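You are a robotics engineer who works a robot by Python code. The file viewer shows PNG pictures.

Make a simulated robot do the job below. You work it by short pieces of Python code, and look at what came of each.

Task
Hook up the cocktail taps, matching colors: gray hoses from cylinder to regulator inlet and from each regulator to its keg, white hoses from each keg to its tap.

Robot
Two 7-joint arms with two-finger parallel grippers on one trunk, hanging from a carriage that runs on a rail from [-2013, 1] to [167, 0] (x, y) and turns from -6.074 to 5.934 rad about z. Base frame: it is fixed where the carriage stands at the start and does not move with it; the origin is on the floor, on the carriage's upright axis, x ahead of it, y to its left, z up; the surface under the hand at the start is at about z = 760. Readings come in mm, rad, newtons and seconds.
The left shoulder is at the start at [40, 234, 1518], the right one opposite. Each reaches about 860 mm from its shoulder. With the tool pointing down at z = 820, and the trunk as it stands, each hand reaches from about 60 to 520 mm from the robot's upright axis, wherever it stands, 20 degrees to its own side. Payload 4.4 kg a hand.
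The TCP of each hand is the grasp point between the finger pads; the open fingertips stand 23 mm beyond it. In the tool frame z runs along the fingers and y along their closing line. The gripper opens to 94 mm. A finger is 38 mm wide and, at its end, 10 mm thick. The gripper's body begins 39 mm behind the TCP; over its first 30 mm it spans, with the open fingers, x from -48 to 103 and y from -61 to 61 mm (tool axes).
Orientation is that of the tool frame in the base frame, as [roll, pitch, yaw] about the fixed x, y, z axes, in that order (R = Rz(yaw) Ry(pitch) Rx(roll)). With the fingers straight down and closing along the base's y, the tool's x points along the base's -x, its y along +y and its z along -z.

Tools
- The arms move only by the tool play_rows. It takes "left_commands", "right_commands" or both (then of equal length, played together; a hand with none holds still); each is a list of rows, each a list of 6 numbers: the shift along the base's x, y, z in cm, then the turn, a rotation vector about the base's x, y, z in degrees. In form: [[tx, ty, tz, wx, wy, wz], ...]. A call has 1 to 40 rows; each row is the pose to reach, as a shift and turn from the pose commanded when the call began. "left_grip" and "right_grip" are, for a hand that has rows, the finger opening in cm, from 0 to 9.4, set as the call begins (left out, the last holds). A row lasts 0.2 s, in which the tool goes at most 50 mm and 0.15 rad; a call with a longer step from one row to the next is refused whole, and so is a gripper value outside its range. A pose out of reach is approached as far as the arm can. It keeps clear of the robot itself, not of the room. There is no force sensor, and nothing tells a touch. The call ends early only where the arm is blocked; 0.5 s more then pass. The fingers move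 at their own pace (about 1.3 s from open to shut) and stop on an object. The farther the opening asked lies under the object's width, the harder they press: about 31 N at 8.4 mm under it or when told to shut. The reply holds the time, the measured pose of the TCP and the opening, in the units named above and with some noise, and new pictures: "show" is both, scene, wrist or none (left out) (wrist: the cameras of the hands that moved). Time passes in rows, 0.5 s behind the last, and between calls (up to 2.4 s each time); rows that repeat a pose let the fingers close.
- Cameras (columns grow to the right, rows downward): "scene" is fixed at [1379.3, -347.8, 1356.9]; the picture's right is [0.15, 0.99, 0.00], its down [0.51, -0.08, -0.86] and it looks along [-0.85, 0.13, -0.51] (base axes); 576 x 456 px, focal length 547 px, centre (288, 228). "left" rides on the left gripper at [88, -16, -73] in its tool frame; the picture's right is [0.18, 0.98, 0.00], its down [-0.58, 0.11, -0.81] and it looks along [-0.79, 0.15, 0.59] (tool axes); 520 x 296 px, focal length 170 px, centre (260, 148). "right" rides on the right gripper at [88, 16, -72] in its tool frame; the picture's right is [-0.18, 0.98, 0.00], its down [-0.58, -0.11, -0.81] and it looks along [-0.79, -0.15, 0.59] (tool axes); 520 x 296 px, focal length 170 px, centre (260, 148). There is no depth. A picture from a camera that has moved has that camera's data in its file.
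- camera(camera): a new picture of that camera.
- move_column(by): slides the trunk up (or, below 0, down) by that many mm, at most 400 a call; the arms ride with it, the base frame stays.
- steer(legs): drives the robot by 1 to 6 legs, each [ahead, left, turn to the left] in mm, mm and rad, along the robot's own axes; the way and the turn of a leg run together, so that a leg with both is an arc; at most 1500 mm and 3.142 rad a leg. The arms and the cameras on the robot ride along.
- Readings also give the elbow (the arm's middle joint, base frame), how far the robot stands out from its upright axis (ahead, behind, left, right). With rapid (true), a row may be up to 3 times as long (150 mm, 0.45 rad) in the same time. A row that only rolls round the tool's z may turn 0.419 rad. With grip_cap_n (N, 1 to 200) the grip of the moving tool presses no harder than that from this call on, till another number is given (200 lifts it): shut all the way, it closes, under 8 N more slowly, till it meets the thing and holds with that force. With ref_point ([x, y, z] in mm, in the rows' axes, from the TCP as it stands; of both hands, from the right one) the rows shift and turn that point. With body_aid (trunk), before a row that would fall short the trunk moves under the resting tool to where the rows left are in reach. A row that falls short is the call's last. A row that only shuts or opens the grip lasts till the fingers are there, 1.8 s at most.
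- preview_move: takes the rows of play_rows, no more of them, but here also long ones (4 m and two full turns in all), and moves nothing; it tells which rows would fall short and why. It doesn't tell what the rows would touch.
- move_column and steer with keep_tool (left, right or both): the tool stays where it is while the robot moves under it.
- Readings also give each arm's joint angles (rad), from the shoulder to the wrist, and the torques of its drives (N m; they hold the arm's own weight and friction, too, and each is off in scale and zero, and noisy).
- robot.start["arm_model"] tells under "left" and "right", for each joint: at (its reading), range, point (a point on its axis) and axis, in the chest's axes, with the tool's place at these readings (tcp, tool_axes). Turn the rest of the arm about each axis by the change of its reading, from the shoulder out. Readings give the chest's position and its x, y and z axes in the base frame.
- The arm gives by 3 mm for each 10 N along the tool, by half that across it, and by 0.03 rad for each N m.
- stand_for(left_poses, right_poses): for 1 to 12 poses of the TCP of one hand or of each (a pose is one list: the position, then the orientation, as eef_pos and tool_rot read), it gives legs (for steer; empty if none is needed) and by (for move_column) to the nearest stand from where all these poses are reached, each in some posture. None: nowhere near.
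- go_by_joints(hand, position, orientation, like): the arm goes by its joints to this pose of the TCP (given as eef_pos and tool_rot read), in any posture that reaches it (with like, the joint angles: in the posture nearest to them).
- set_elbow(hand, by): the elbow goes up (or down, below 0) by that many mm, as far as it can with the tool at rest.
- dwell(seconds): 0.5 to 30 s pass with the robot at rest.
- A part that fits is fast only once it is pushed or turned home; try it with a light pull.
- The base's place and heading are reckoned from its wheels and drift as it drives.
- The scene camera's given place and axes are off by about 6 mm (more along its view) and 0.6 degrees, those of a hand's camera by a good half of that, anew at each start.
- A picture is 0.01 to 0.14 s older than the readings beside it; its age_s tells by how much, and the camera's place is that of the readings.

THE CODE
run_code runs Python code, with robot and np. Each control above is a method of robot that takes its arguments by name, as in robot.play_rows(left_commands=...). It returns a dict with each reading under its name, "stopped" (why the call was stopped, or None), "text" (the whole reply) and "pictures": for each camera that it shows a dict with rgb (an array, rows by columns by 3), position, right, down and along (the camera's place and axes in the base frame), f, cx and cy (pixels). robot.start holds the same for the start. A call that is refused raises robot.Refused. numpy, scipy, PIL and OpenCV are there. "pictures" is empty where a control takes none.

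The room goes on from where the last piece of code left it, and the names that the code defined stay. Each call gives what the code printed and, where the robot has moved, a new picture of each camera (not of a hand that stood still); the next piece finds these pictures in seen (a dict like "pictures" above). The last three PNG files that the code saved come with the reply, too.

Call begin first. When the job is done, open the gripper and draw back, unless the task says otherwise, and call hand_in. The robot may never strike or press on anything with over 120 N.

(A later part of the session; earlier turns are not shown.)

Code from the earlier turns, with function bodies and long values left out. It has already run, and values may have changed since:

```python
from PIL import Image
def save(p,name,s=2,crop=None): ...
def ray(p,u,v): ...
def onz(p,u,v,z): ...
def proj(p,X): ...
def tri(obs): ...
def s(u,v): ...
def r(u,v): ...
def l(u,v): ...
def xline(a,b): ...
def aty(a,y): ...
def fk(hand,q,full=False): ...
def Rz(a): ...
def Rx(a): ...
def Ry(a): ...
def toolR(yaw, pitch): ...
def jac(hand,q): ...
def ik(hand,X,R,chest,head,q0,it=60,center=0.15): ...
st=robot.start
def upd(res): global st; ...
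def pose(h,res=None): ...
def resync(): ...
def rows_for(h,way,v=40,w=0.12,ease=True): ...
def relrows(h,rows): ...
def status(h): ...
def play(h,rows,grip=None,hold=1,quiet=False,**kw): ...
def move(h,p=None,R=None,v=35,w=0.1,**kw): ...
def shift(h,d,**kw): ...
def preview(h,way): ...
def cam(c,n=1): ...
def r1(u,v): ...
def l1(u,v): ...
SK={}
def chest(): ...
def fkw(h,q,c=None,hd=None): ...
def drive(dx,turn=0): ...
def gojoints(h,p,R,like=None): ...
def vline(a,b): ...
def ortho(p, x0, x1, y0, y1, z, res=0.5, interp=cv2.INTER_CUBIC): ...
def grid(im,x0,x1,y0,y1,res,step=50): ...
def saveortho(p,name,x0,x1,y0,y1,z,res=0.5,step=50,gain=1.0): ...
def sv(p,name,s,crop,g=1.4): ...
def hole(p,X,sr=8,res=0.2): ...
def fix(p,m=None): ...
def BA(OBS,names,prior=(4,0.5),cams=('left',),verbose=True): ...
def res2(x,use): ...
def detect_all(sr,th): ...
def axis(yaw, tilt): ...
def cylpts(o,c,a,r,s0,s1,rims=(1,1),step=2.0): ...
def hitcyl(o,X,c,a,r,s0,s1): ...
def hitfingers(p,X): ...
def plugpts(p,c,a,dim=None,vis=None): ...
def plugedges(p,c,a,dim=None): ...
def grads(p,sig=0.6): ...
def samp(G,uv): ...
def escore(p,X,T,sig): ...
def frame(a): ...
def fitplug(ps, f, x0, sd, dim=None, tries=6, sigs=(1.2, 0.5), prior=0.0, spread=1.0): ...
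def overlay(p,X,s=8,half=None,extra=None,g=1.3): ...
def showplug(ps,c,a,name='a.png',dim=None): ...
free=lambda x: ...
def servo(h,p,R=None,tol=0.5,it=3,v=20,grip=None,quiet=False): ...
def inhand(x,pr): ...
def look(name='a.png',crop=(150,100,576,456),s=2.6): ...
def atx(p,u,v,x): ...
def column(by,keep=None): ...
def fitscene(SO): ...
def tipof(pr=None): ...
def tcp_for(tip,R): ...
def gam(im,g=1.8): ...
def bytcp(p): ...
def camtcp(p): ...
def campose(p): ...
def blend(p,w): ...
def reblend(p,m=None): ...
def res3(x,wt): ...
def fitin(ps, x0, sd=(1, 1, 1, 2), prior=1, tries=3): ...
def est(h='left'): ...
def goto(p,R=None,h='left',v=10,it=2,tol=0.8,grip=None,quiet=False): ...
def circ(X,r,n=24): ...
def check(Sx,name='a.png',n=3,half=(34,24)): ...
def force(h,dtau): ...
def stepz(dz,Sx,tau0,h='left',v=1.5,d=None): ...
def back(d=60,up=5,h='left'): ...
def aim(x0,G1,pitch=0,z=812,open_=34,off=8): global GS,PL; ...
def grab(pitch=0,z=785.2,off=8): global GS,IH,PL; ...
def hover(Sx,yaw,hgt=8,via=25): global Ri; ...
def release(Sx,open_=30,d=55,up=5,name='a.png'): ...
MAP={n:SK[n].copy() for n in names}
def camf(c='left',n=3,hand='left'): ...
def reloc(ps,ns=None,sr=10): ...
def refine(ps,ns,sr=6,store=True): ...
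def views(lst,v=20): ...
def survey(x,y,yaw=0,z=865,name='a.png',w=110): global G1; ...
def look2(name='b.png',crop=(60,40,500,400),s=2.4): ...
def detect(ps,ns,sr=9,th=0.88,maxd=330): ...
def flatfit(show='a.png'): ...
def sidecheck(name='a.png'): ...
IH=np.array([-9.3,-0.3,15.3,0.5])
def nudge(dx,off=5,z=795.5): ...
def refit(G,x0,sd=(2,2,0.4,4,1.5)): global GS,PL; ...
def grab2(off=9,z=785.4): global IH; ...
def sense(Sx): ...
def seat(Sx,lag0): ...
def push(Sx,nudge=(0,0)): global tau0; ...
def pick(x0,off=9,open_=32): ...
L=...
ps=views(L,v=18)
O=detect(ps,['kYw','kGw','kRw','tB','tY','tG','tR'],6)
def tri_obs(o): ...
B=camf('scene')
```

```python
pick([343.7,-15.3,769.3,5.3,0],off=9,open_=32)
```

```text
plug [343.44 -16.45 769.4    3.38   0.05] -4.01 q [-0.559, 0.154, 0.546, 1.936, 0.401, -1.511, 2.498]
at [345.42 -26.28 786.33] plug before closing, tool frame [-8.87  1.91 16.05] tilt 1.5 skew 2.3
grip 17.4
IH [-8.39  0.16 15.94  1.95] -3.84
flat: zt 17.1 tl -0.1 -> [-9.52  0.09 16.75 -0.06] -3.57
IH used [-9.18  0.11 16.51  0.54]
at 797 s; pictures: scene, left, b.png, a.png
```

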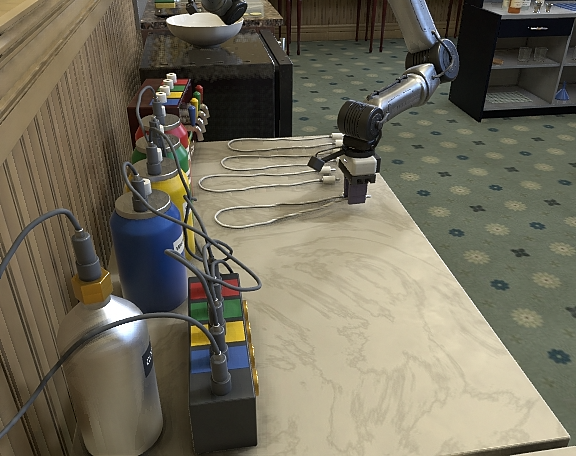

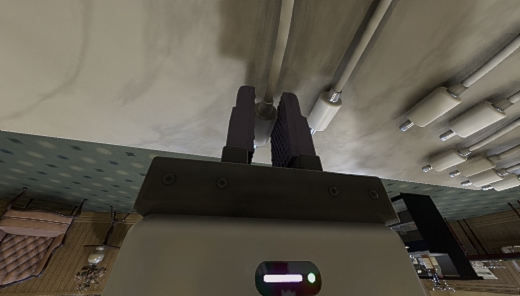

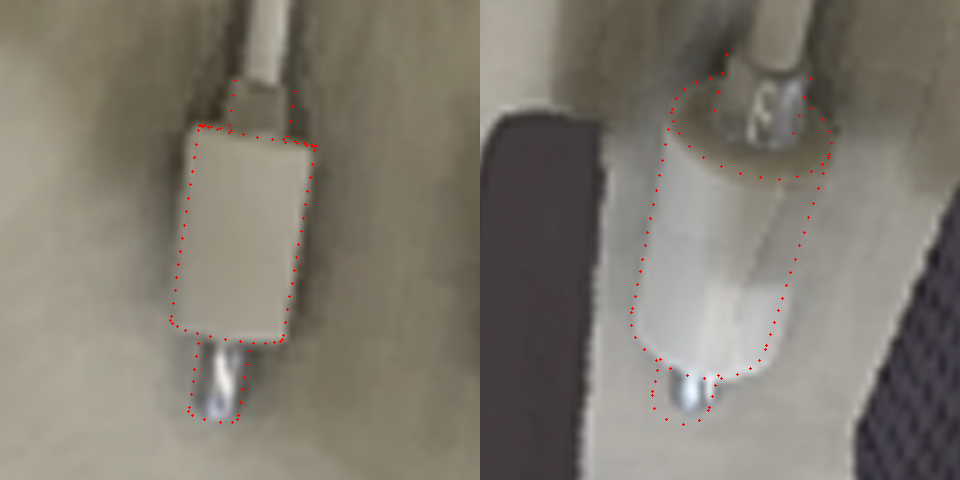

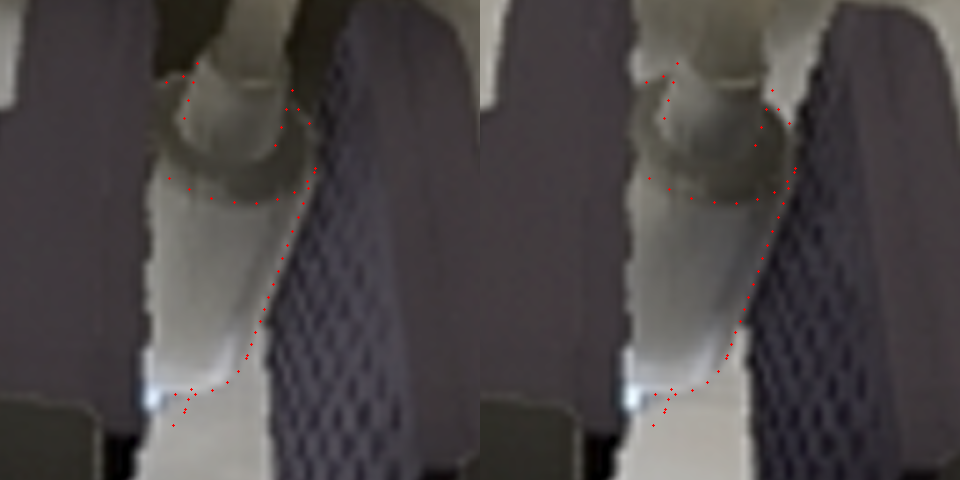

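```python
IH[1]=-0.45
move('left',[380,-60,890],toolR(0,25),v=12,quiet=True)
move('left',[470,-190,1040],toolR(-8,70),v=14,quiet=True)
ps=views([([530,-330,1085],-8,72),([585,-365,1085],-8,72)],v=12)
reloc(ps,['kBw','kYw','kGw']);look2();sv(ps[0],'a.png',3)
```

```text
reloc 3 obs; shift [-0.34 -0.86] deg -0.09 res [('kBw', [0.3, 0.0]), ('kYw', [-0.2, 0.4]), ('kYw', [-0.1, -0.4])]
Traceback (most recent call last):
  File "code120", line 5, in <module>
    reloc(ps,['kBw','kYw','kGw']);look2();sv(ps[0],'a.png',3)
                                          ~~^^^^^^^^^^^^^^^^^
TypeError: sv() missing 1 required positional argument: 'crop'
at 809 s; pictures: scene, left, b.png
```

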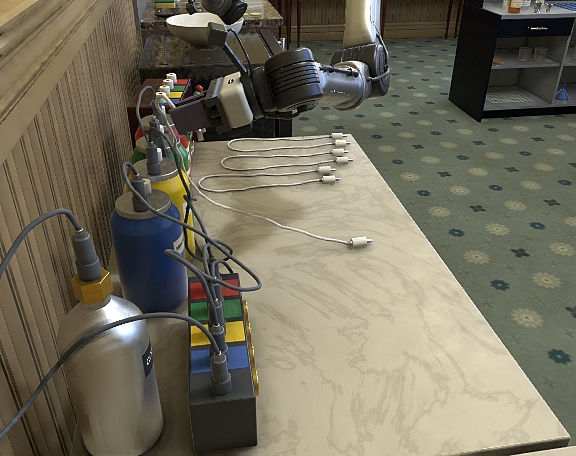

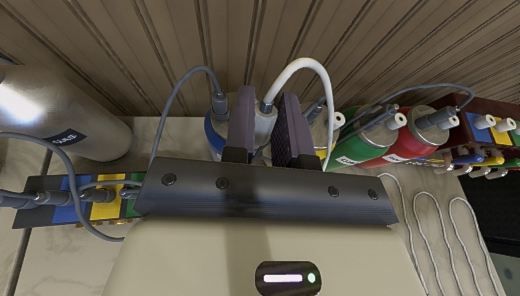

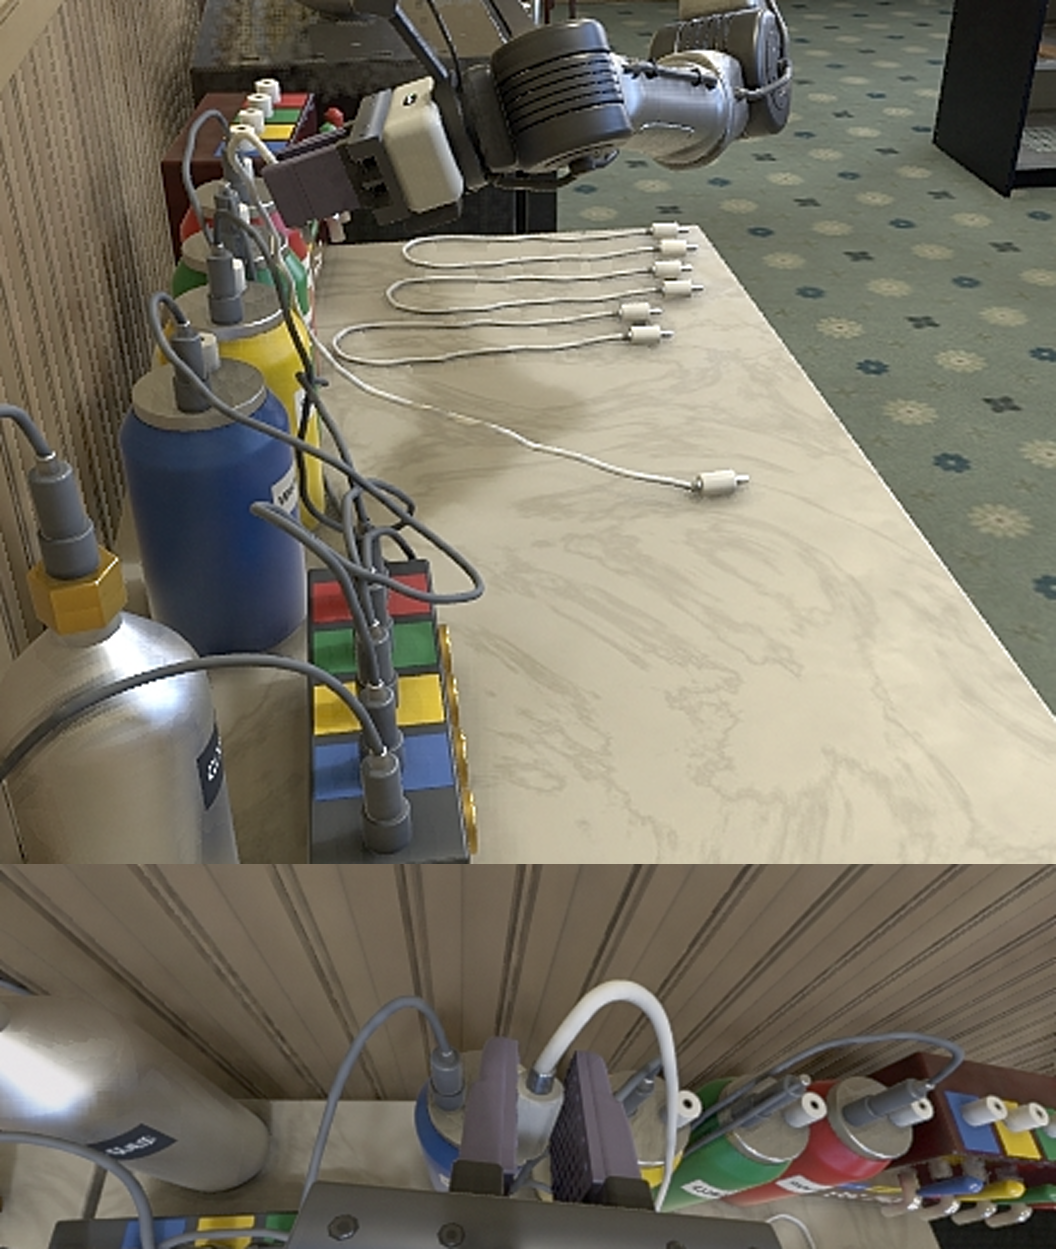

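```python
move('left',[565,-435,1075],toolR(-6,88),v=10,quiet=True)
A,B=hover(SK['kBw'],-6,hgt=9,via=28);look2()
```

```text
goto left at [ 563.75 -432.92 1016.54] miss [ 0.48  0.22 -0.8 ] rot [ 0.24 -0.05 -0.13] grip 17.4 q [0.485, 0.398, 0.646, 0.922, 1.562, -1.129, 1.543]
tip-socket (model) [0.47 0.38 8.13] axis [ 0.  0. -1.]
at 815 s; pictures: scene, left, a.png, b.png
```

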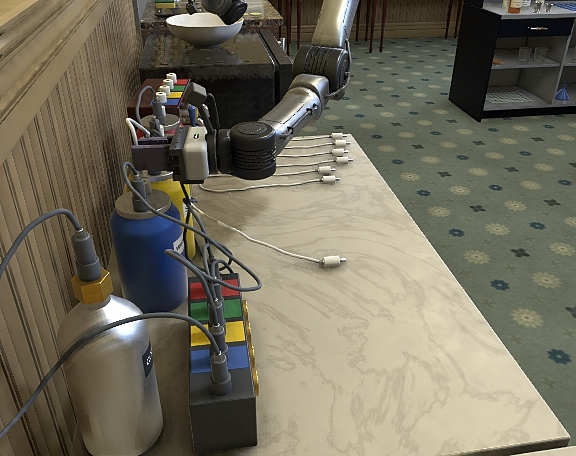

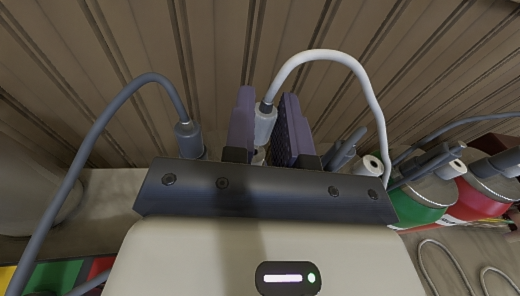

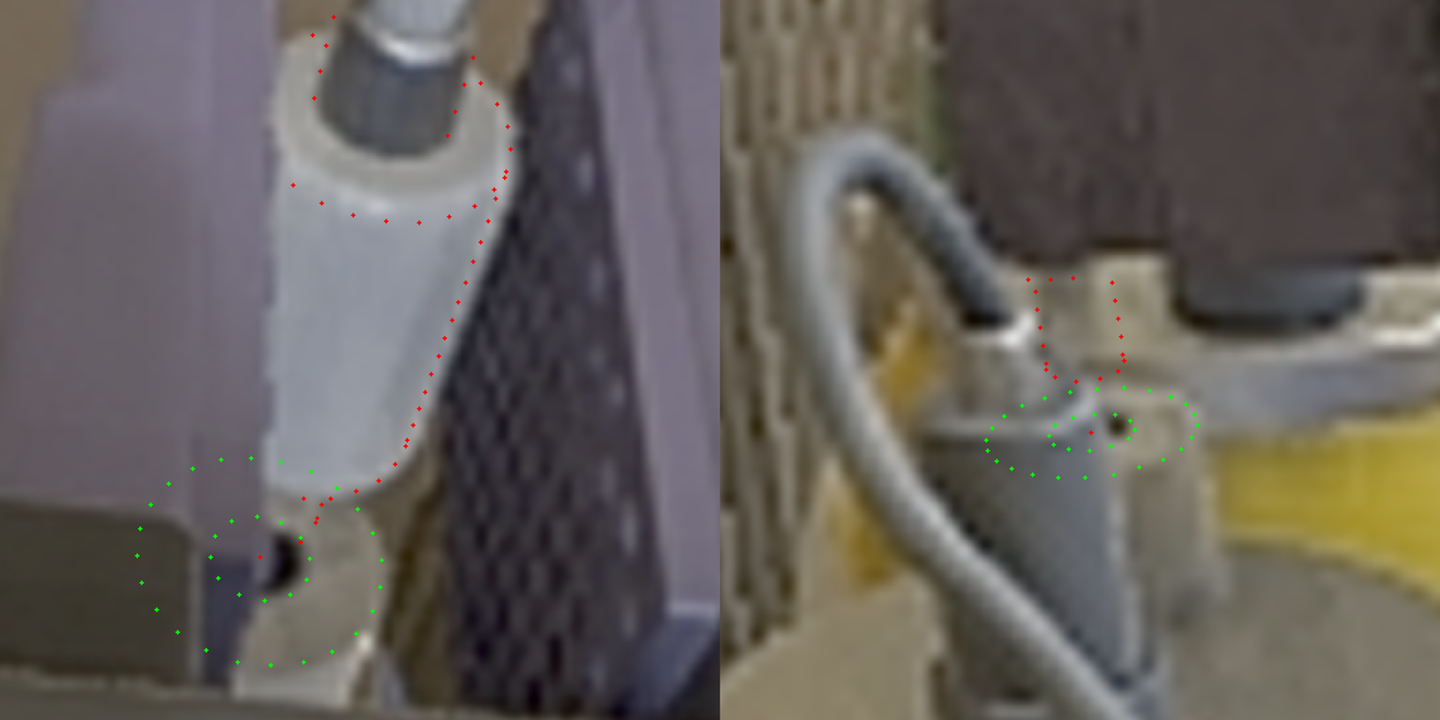

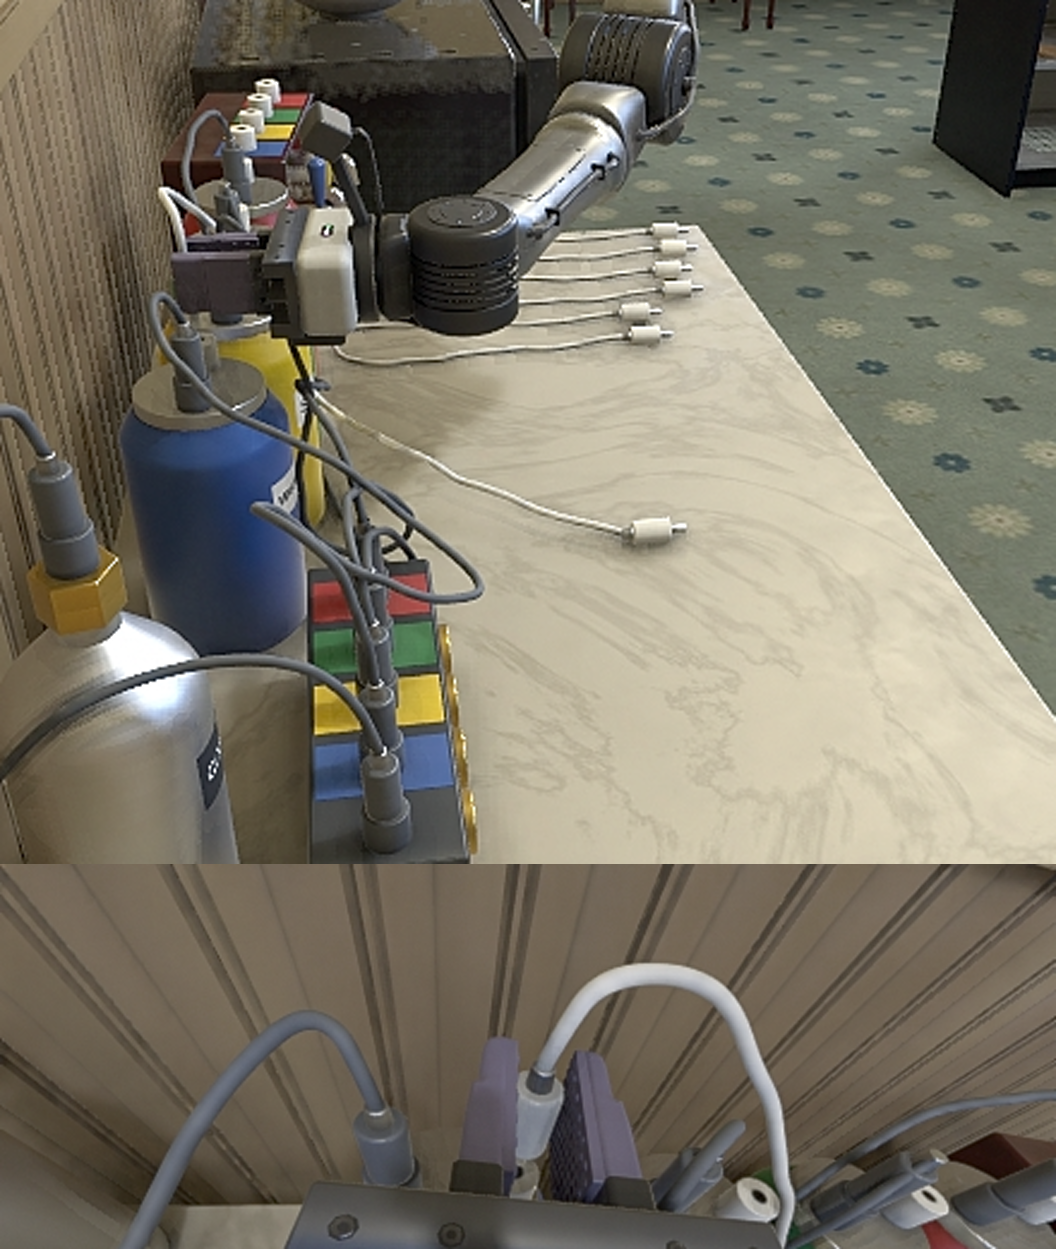

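```python
ok=push(SK['kBw'],(-0.3,-0.2));print(ok)
if ok: release(SK['kBw'],open_=30);look2()
```

```text
push (tip z, lag, Fz) [(3.1, 0.7, 0), (0.6, 0.2, 0), (-1.6, 0.1, 0), (-1.5, 2.2, -2), (-4.6, 1.1, -3), (-7.0, 0.7, -2), (-8.4, 1.2, -5), (-9.2, 2.4, -7), (-9.3, 4.3, -9), (-12.1, 3.5, -9), (-13.4, 4.2, -9), (-14.7, 4.9, -11), (-14.6, 6.9, -16), (-14.6, 8.8, -21)] tip [  0.96   0.97 -14.63]
pull [(-14.8, 1.3, -6), (-14.8, 0.1, -3), (-14.7, -1.0, 0), (-14.6, -2.0, 4)]
press -14.7 -14
rest -14.6 [ 7. -5. -5.]
HELD
True
at 833 s; pictures: scene, left, a.png, b.png
```

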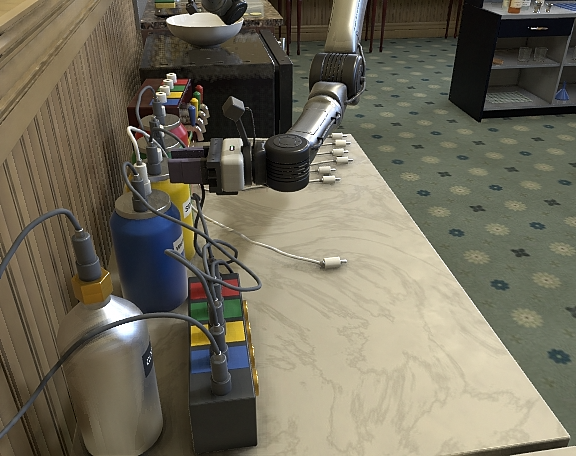

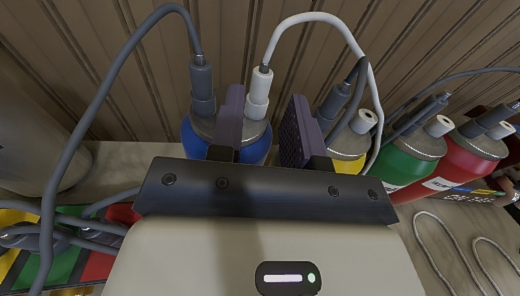

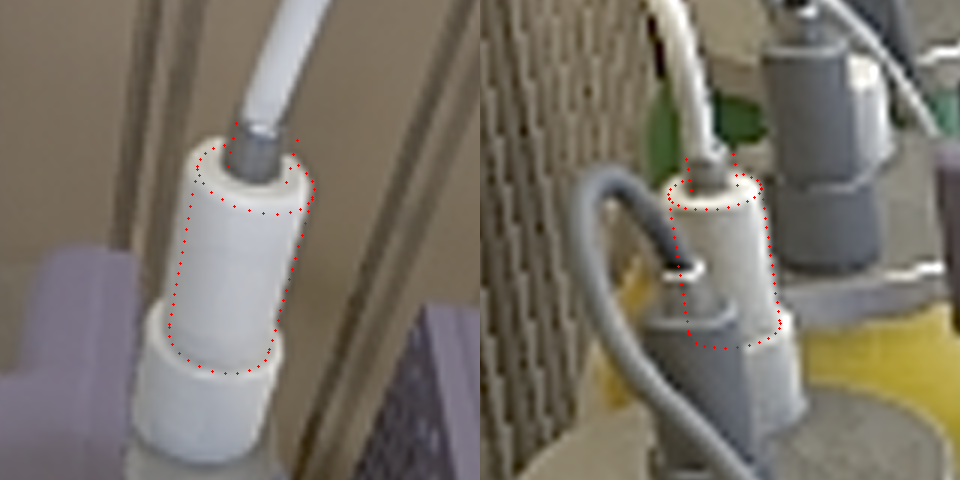

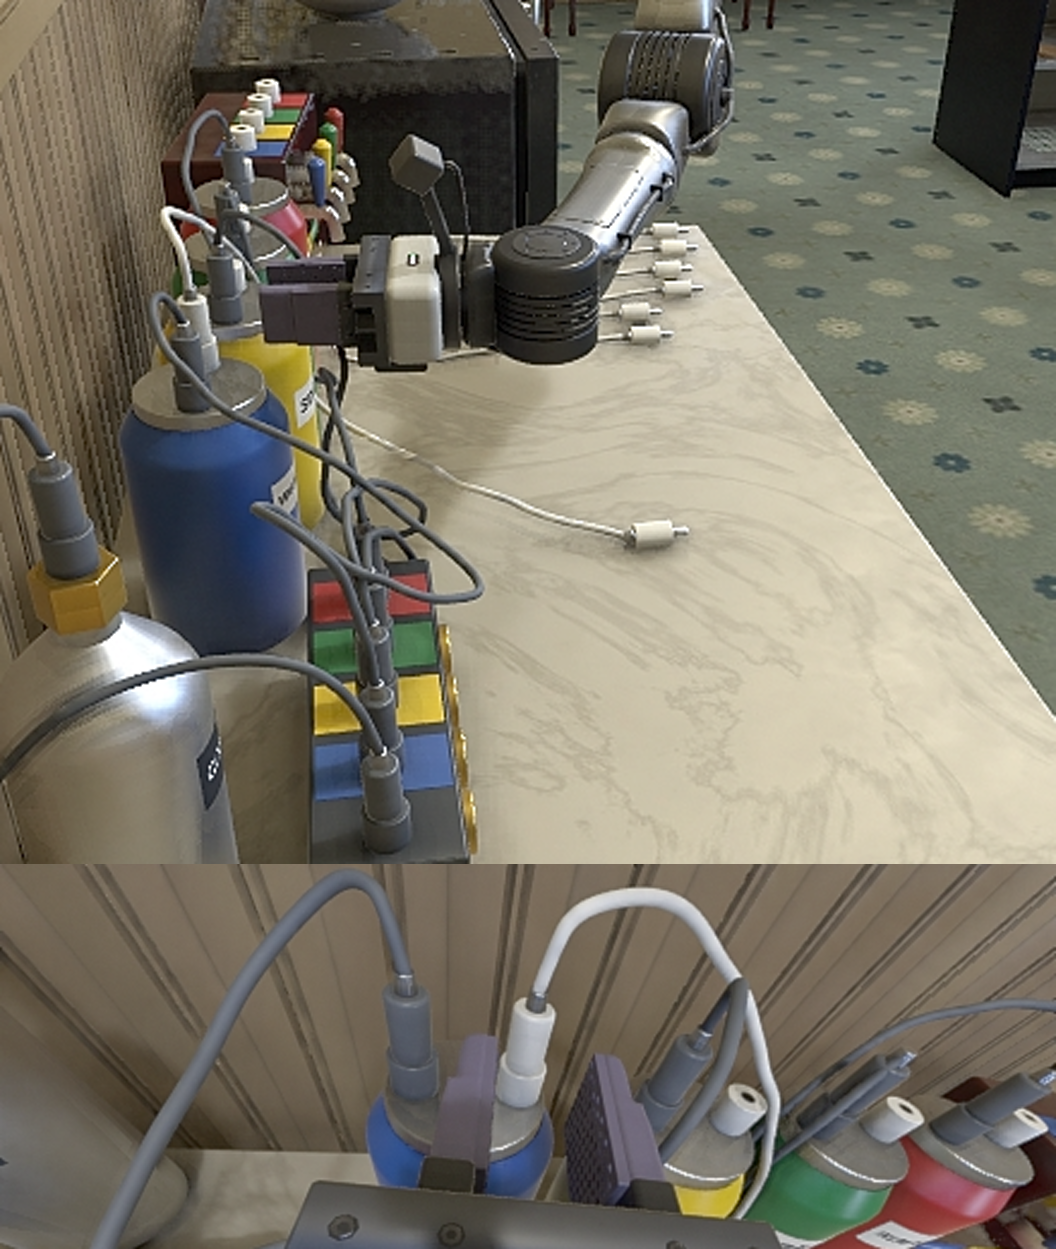

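```python
B=camf('scene');P=onz(B,333,263,769);print(P,onz(B,322,264,769),onz(B,347,262,769))
back(90,25)
move('left',[P[0],-170,1000],toolR(0,45),v=18,quiet=True)
survey(P[0],P[1],0);look2()
```

```text
[ 549.08 -123.59  769.  ] [ 549.04 -144.94  769.  ] [550.02 -96.46 769.  ]
[-0.276, 0.503, 0.712, 1.407, 1.143, -1.189, 2.028]
at 840 s; pictures: scene, left, a.png, b.png
```

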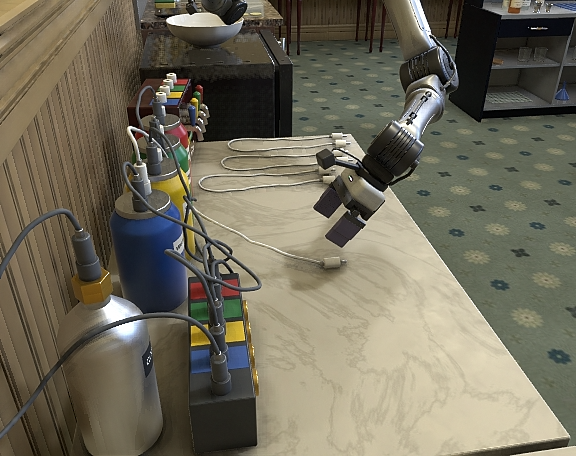

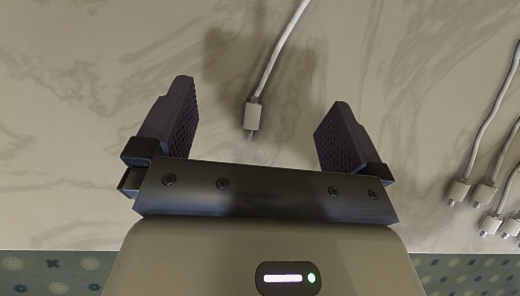

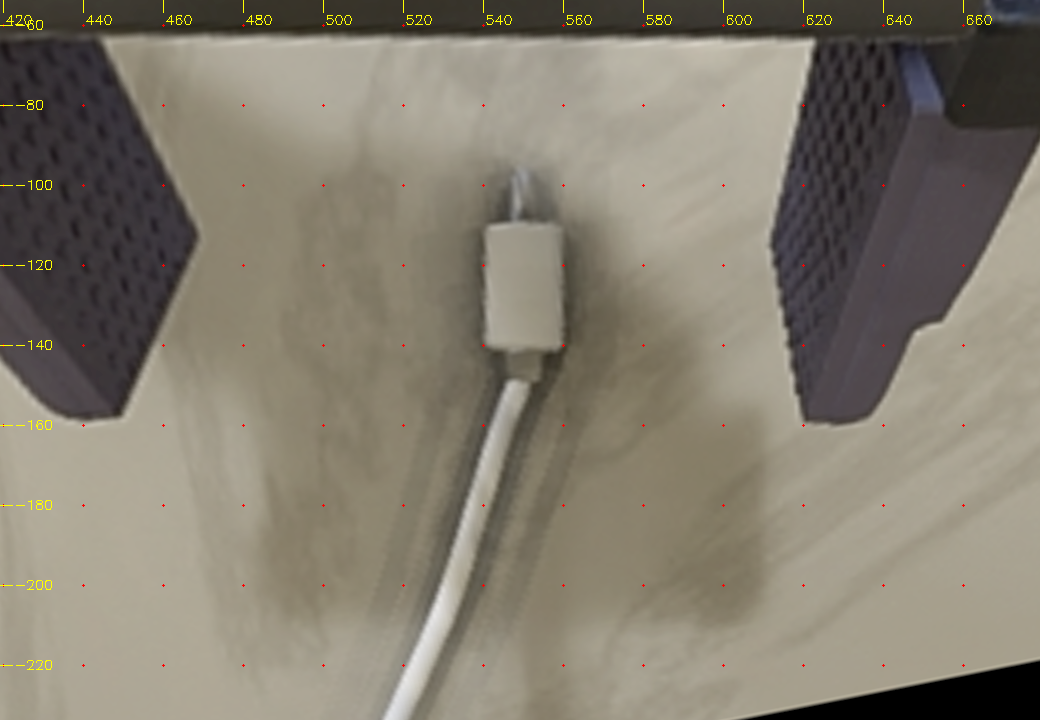

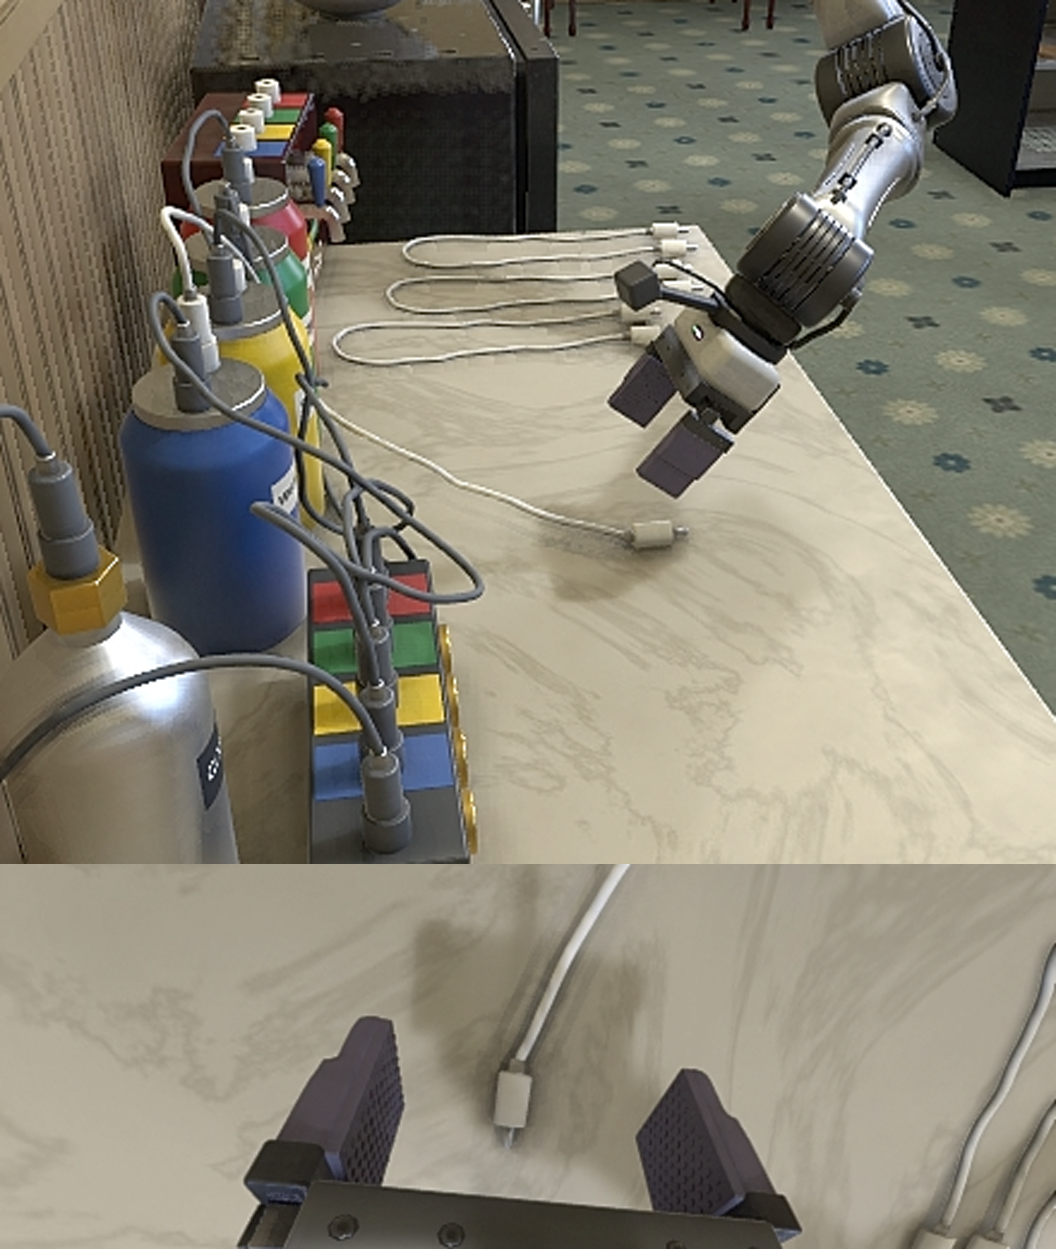

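```python
pick([550.2,-125.2,769.3,0.7,0],off=10,open_=32);IH[1]=-0.45
```

```text
plug [ 549.97 -125.94  769.78   -1.41    1.05] -4.12 q [-0.096, 0.644, 0.319, 1.239, 0.654, -1.405, 2.382]
at [ 550.93 -136.93  785.05] plug before closing, tool frame [-10.18   1.19  15.34] tilt 2.3 skew 2.2
grip 17.6
IH [-9.98 -0.05 15.17  2.16] -3.83
flat: zt 15.8 tl -0.1 -> [-10.56   0.17  15.58  -0.  ] -3.75
IH used [-10.39   0.11  15.46   0.65]
at 850 s; pictures: scene, left, b.png, a.png
```

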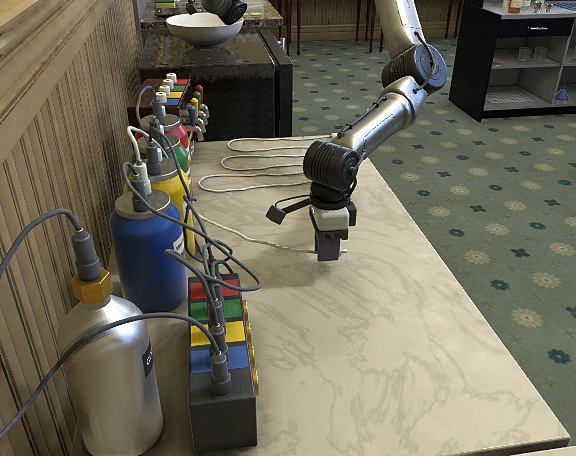

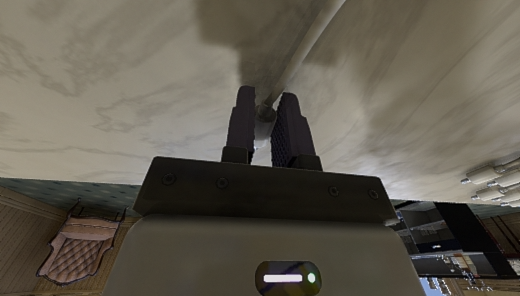

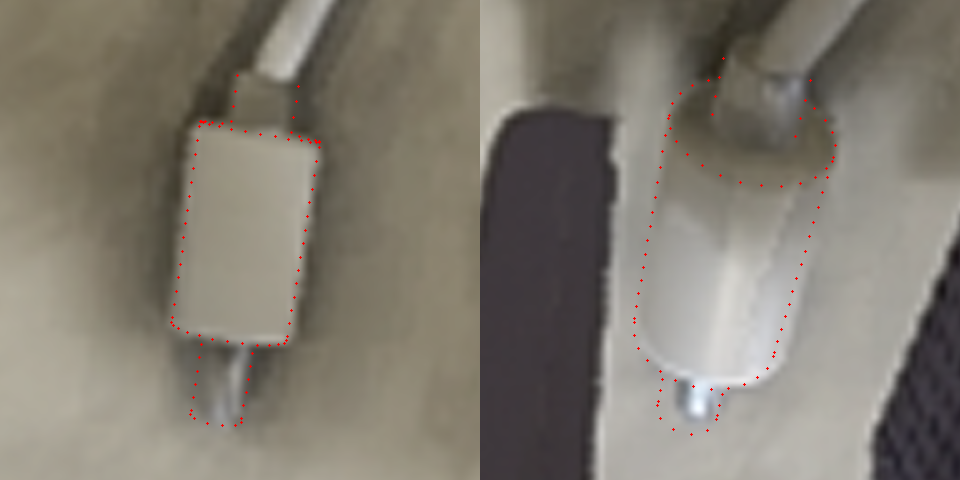

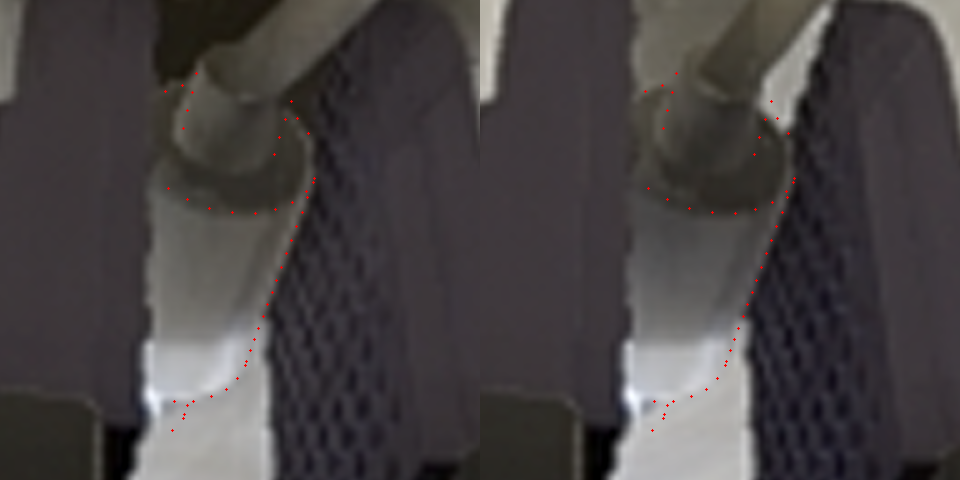

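```python
move('left',[520,-135,900],toolR(0,20),v=12,quiet=True)
move('left',[410,-120,1050],toolR(0,45),v=14,quiet=True)
drive(-290-chest()[0][0])
print(est()[0])
W=[([200,-230,1190],toolR(10,55)),([130,-380,1280],toolR(15,65)),([110,-500,1270],toolR(10,70)),([100,-500,1060],toolR(0,85))]
print(preview('left',W));look2()
```

```text
robot [-286.3, -3.9, -1.295] chest (array([-290.5,   -0.4, 1349.8]), np.float64(-1.2916862395390325)) out [449.0, 186.0, 582.0, 551.0]
[ 258.05 -121.65 1051.82]
left hand would fall short: row 2, 3, 4 (row 2: joint 4, 7 at its end (1 is at the shoulder); short by 27.0 mm and 0.035 rad; another posture of the arm reaches the last pose; with body_aid the robot looks for a place from which the rows are in reach)
None
at 857 s; pictures: scene, right, left, b.png
```

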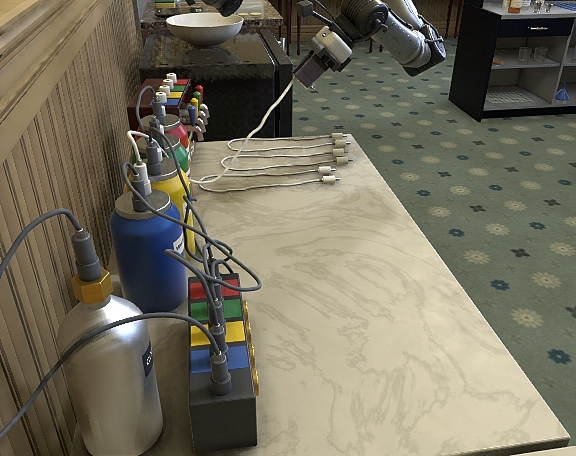

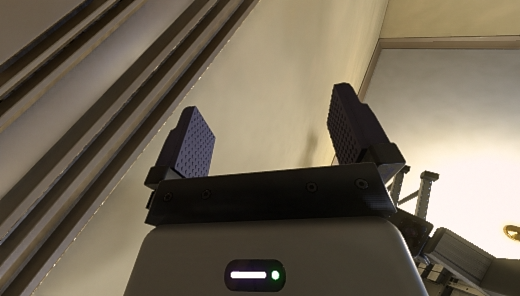

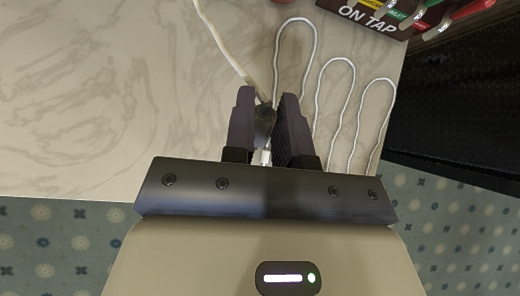

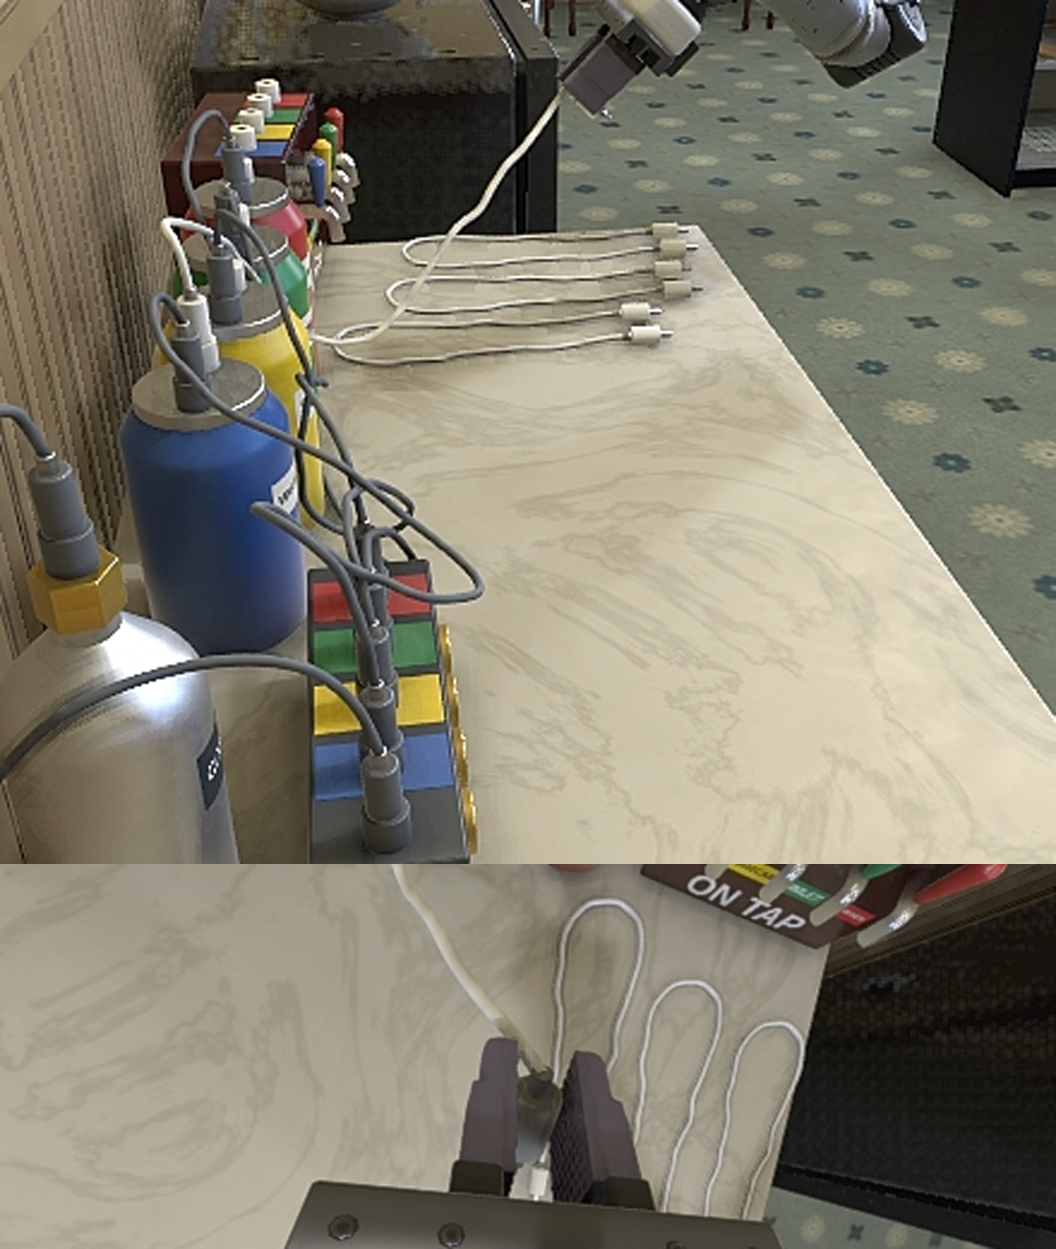

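```python
move('left',[220,-230,1090],toolR(5,58),v=14,quiet=True)
column(170)
print(est()[0],chest())
W=[([150,-330,1290],toolR(10,60)),([130,-400,1290],toolR(10,65)),([120,-510,1280],toolR(10,70))]
print(preview('left',W))
move('left',*W[0],v=12,hold=3,quiet=True);print(st['left_joint angles']);look2()
```

```text
chest [-289.8, 0.1, 1518.1]
[ 218.84 -230.44 1259.75] (array([-289.8,    0.1, 1518.1]), np.float64(-1.2916862395390325))
every row is in reach
None
[0.084, -0.086, 0.48, 2.395, 0.424, -1.515, 2.698]
at 866 s; pictures: scene, right, left, b.png
```

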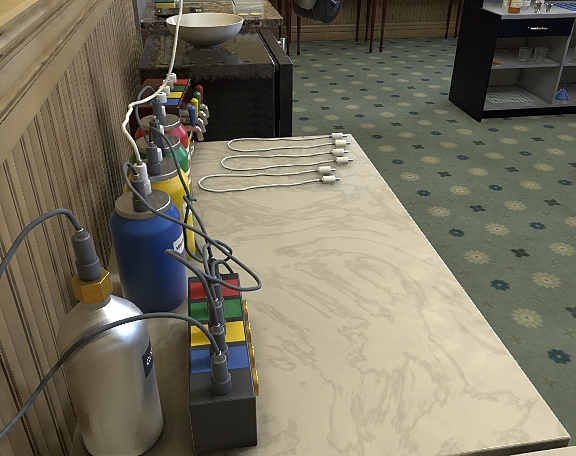

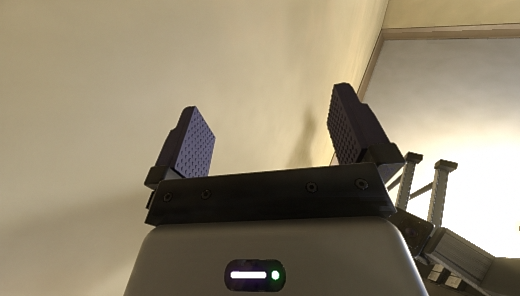

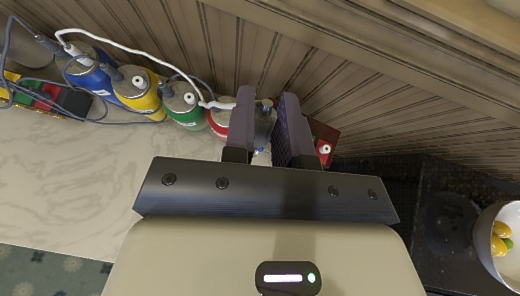

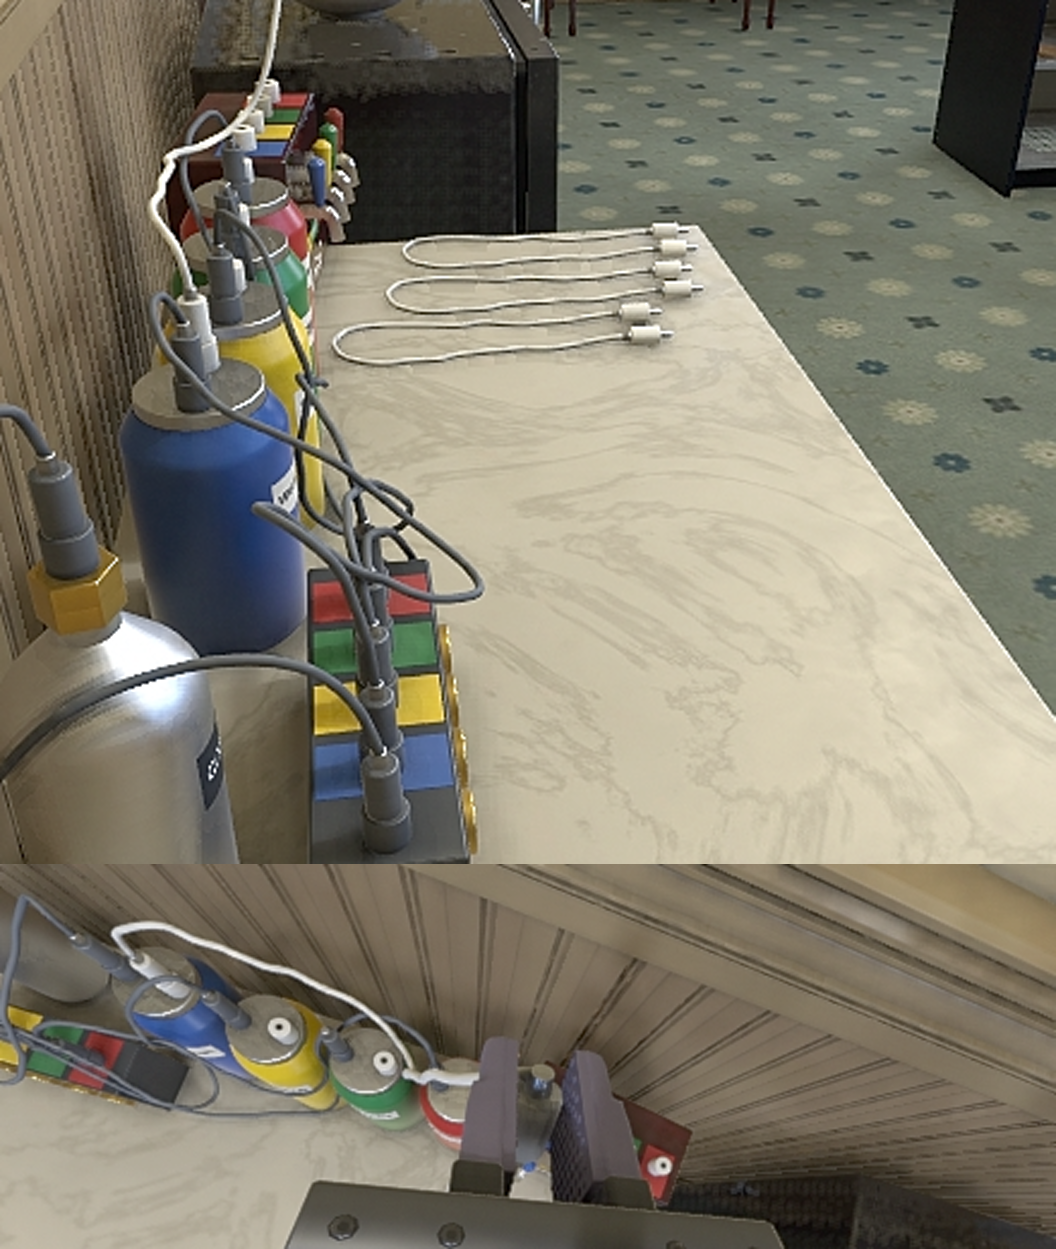

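```python
move('left',[140,-420,1285],toolR(5,65),v=12,quiet=True)
move('left',[135,-500,1265],toolR(0,70),v=10,quiet=True)
column(-168)
ps=views([([115,-500,1075],0,80)],v=8)
print(st['left_joint angles']);look2()
```

```text
chest [-289.2, 0.3, 1351.6]
[0.216, -0.133, 0.304, 1.838, 0.682, -0.871, 2.337]
at 874 s; pictures: scene, right, left, b.png
```

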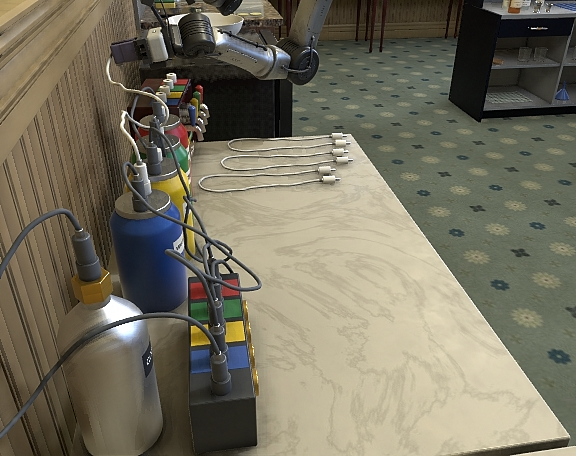

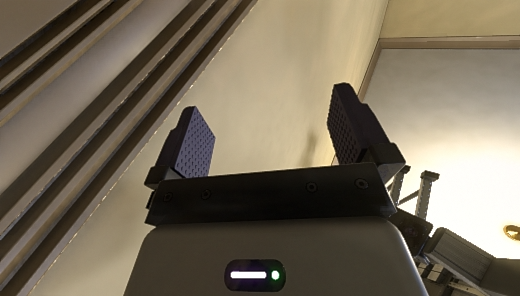

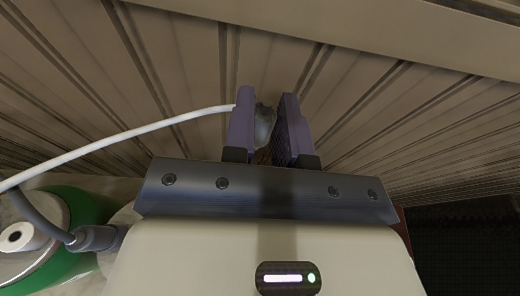

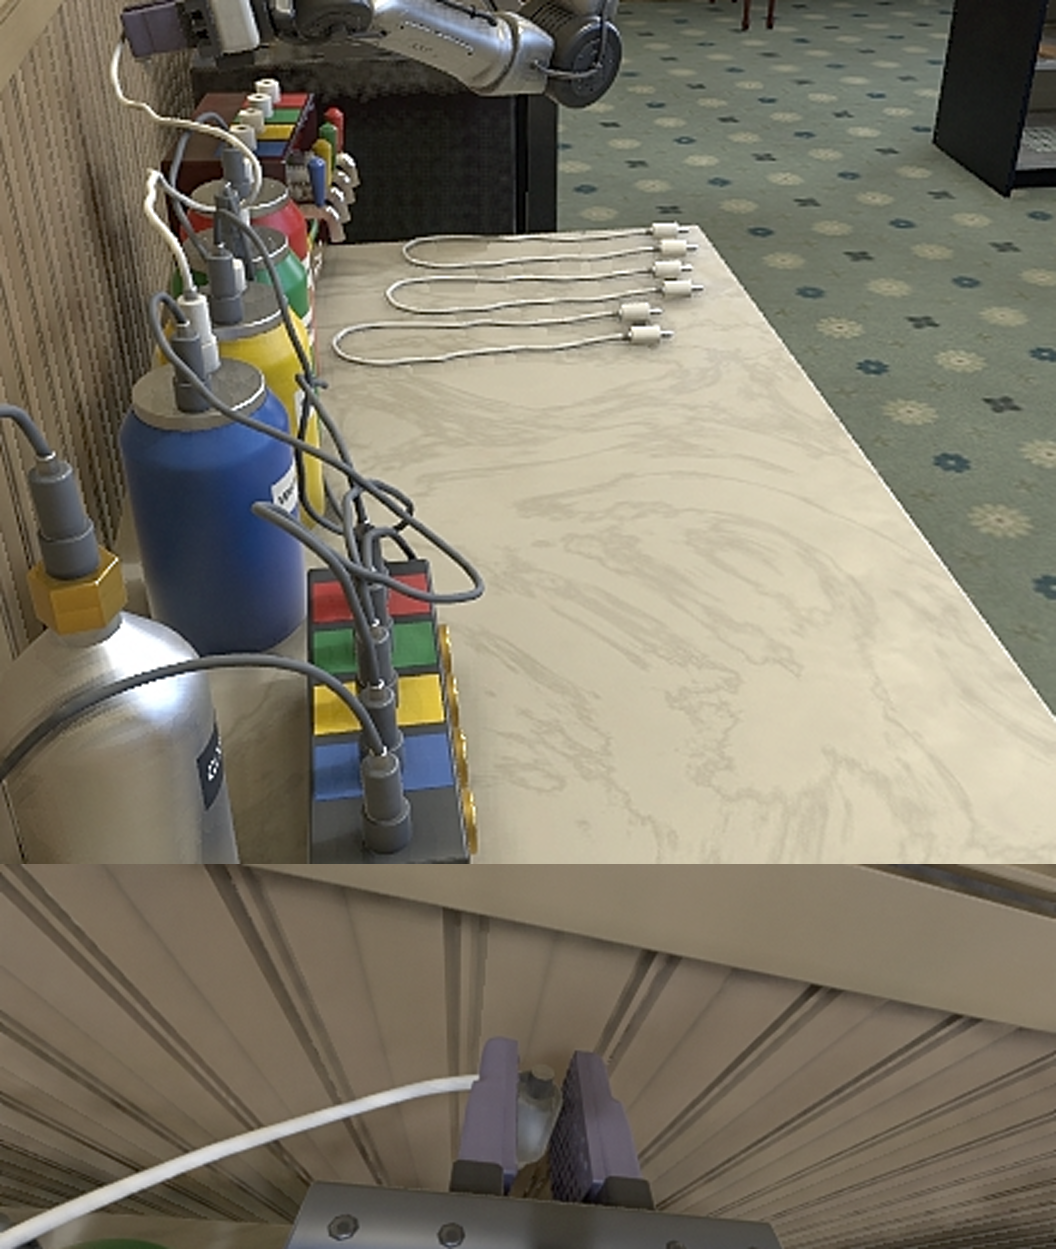

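```python
ps=views([([80,-470,1050],0,80),([65,-405,1050],-5,72),([120,-400,1050],-5,72)],v=8)
reloc(ps,['kRw','tB','tY','tG','tR']);look2()
```

```text
reloc 4 obs; shift [-0.83  0.6 ] deg -0.08 res [('tR', [-0.0, 0.4]), ('kRw', [-0.7, 0.1]), ('tG', [0.5, -0.6]), ('tR', [0.4, -0.0])]
at 881 s; pictures: scene, left, b.png
```

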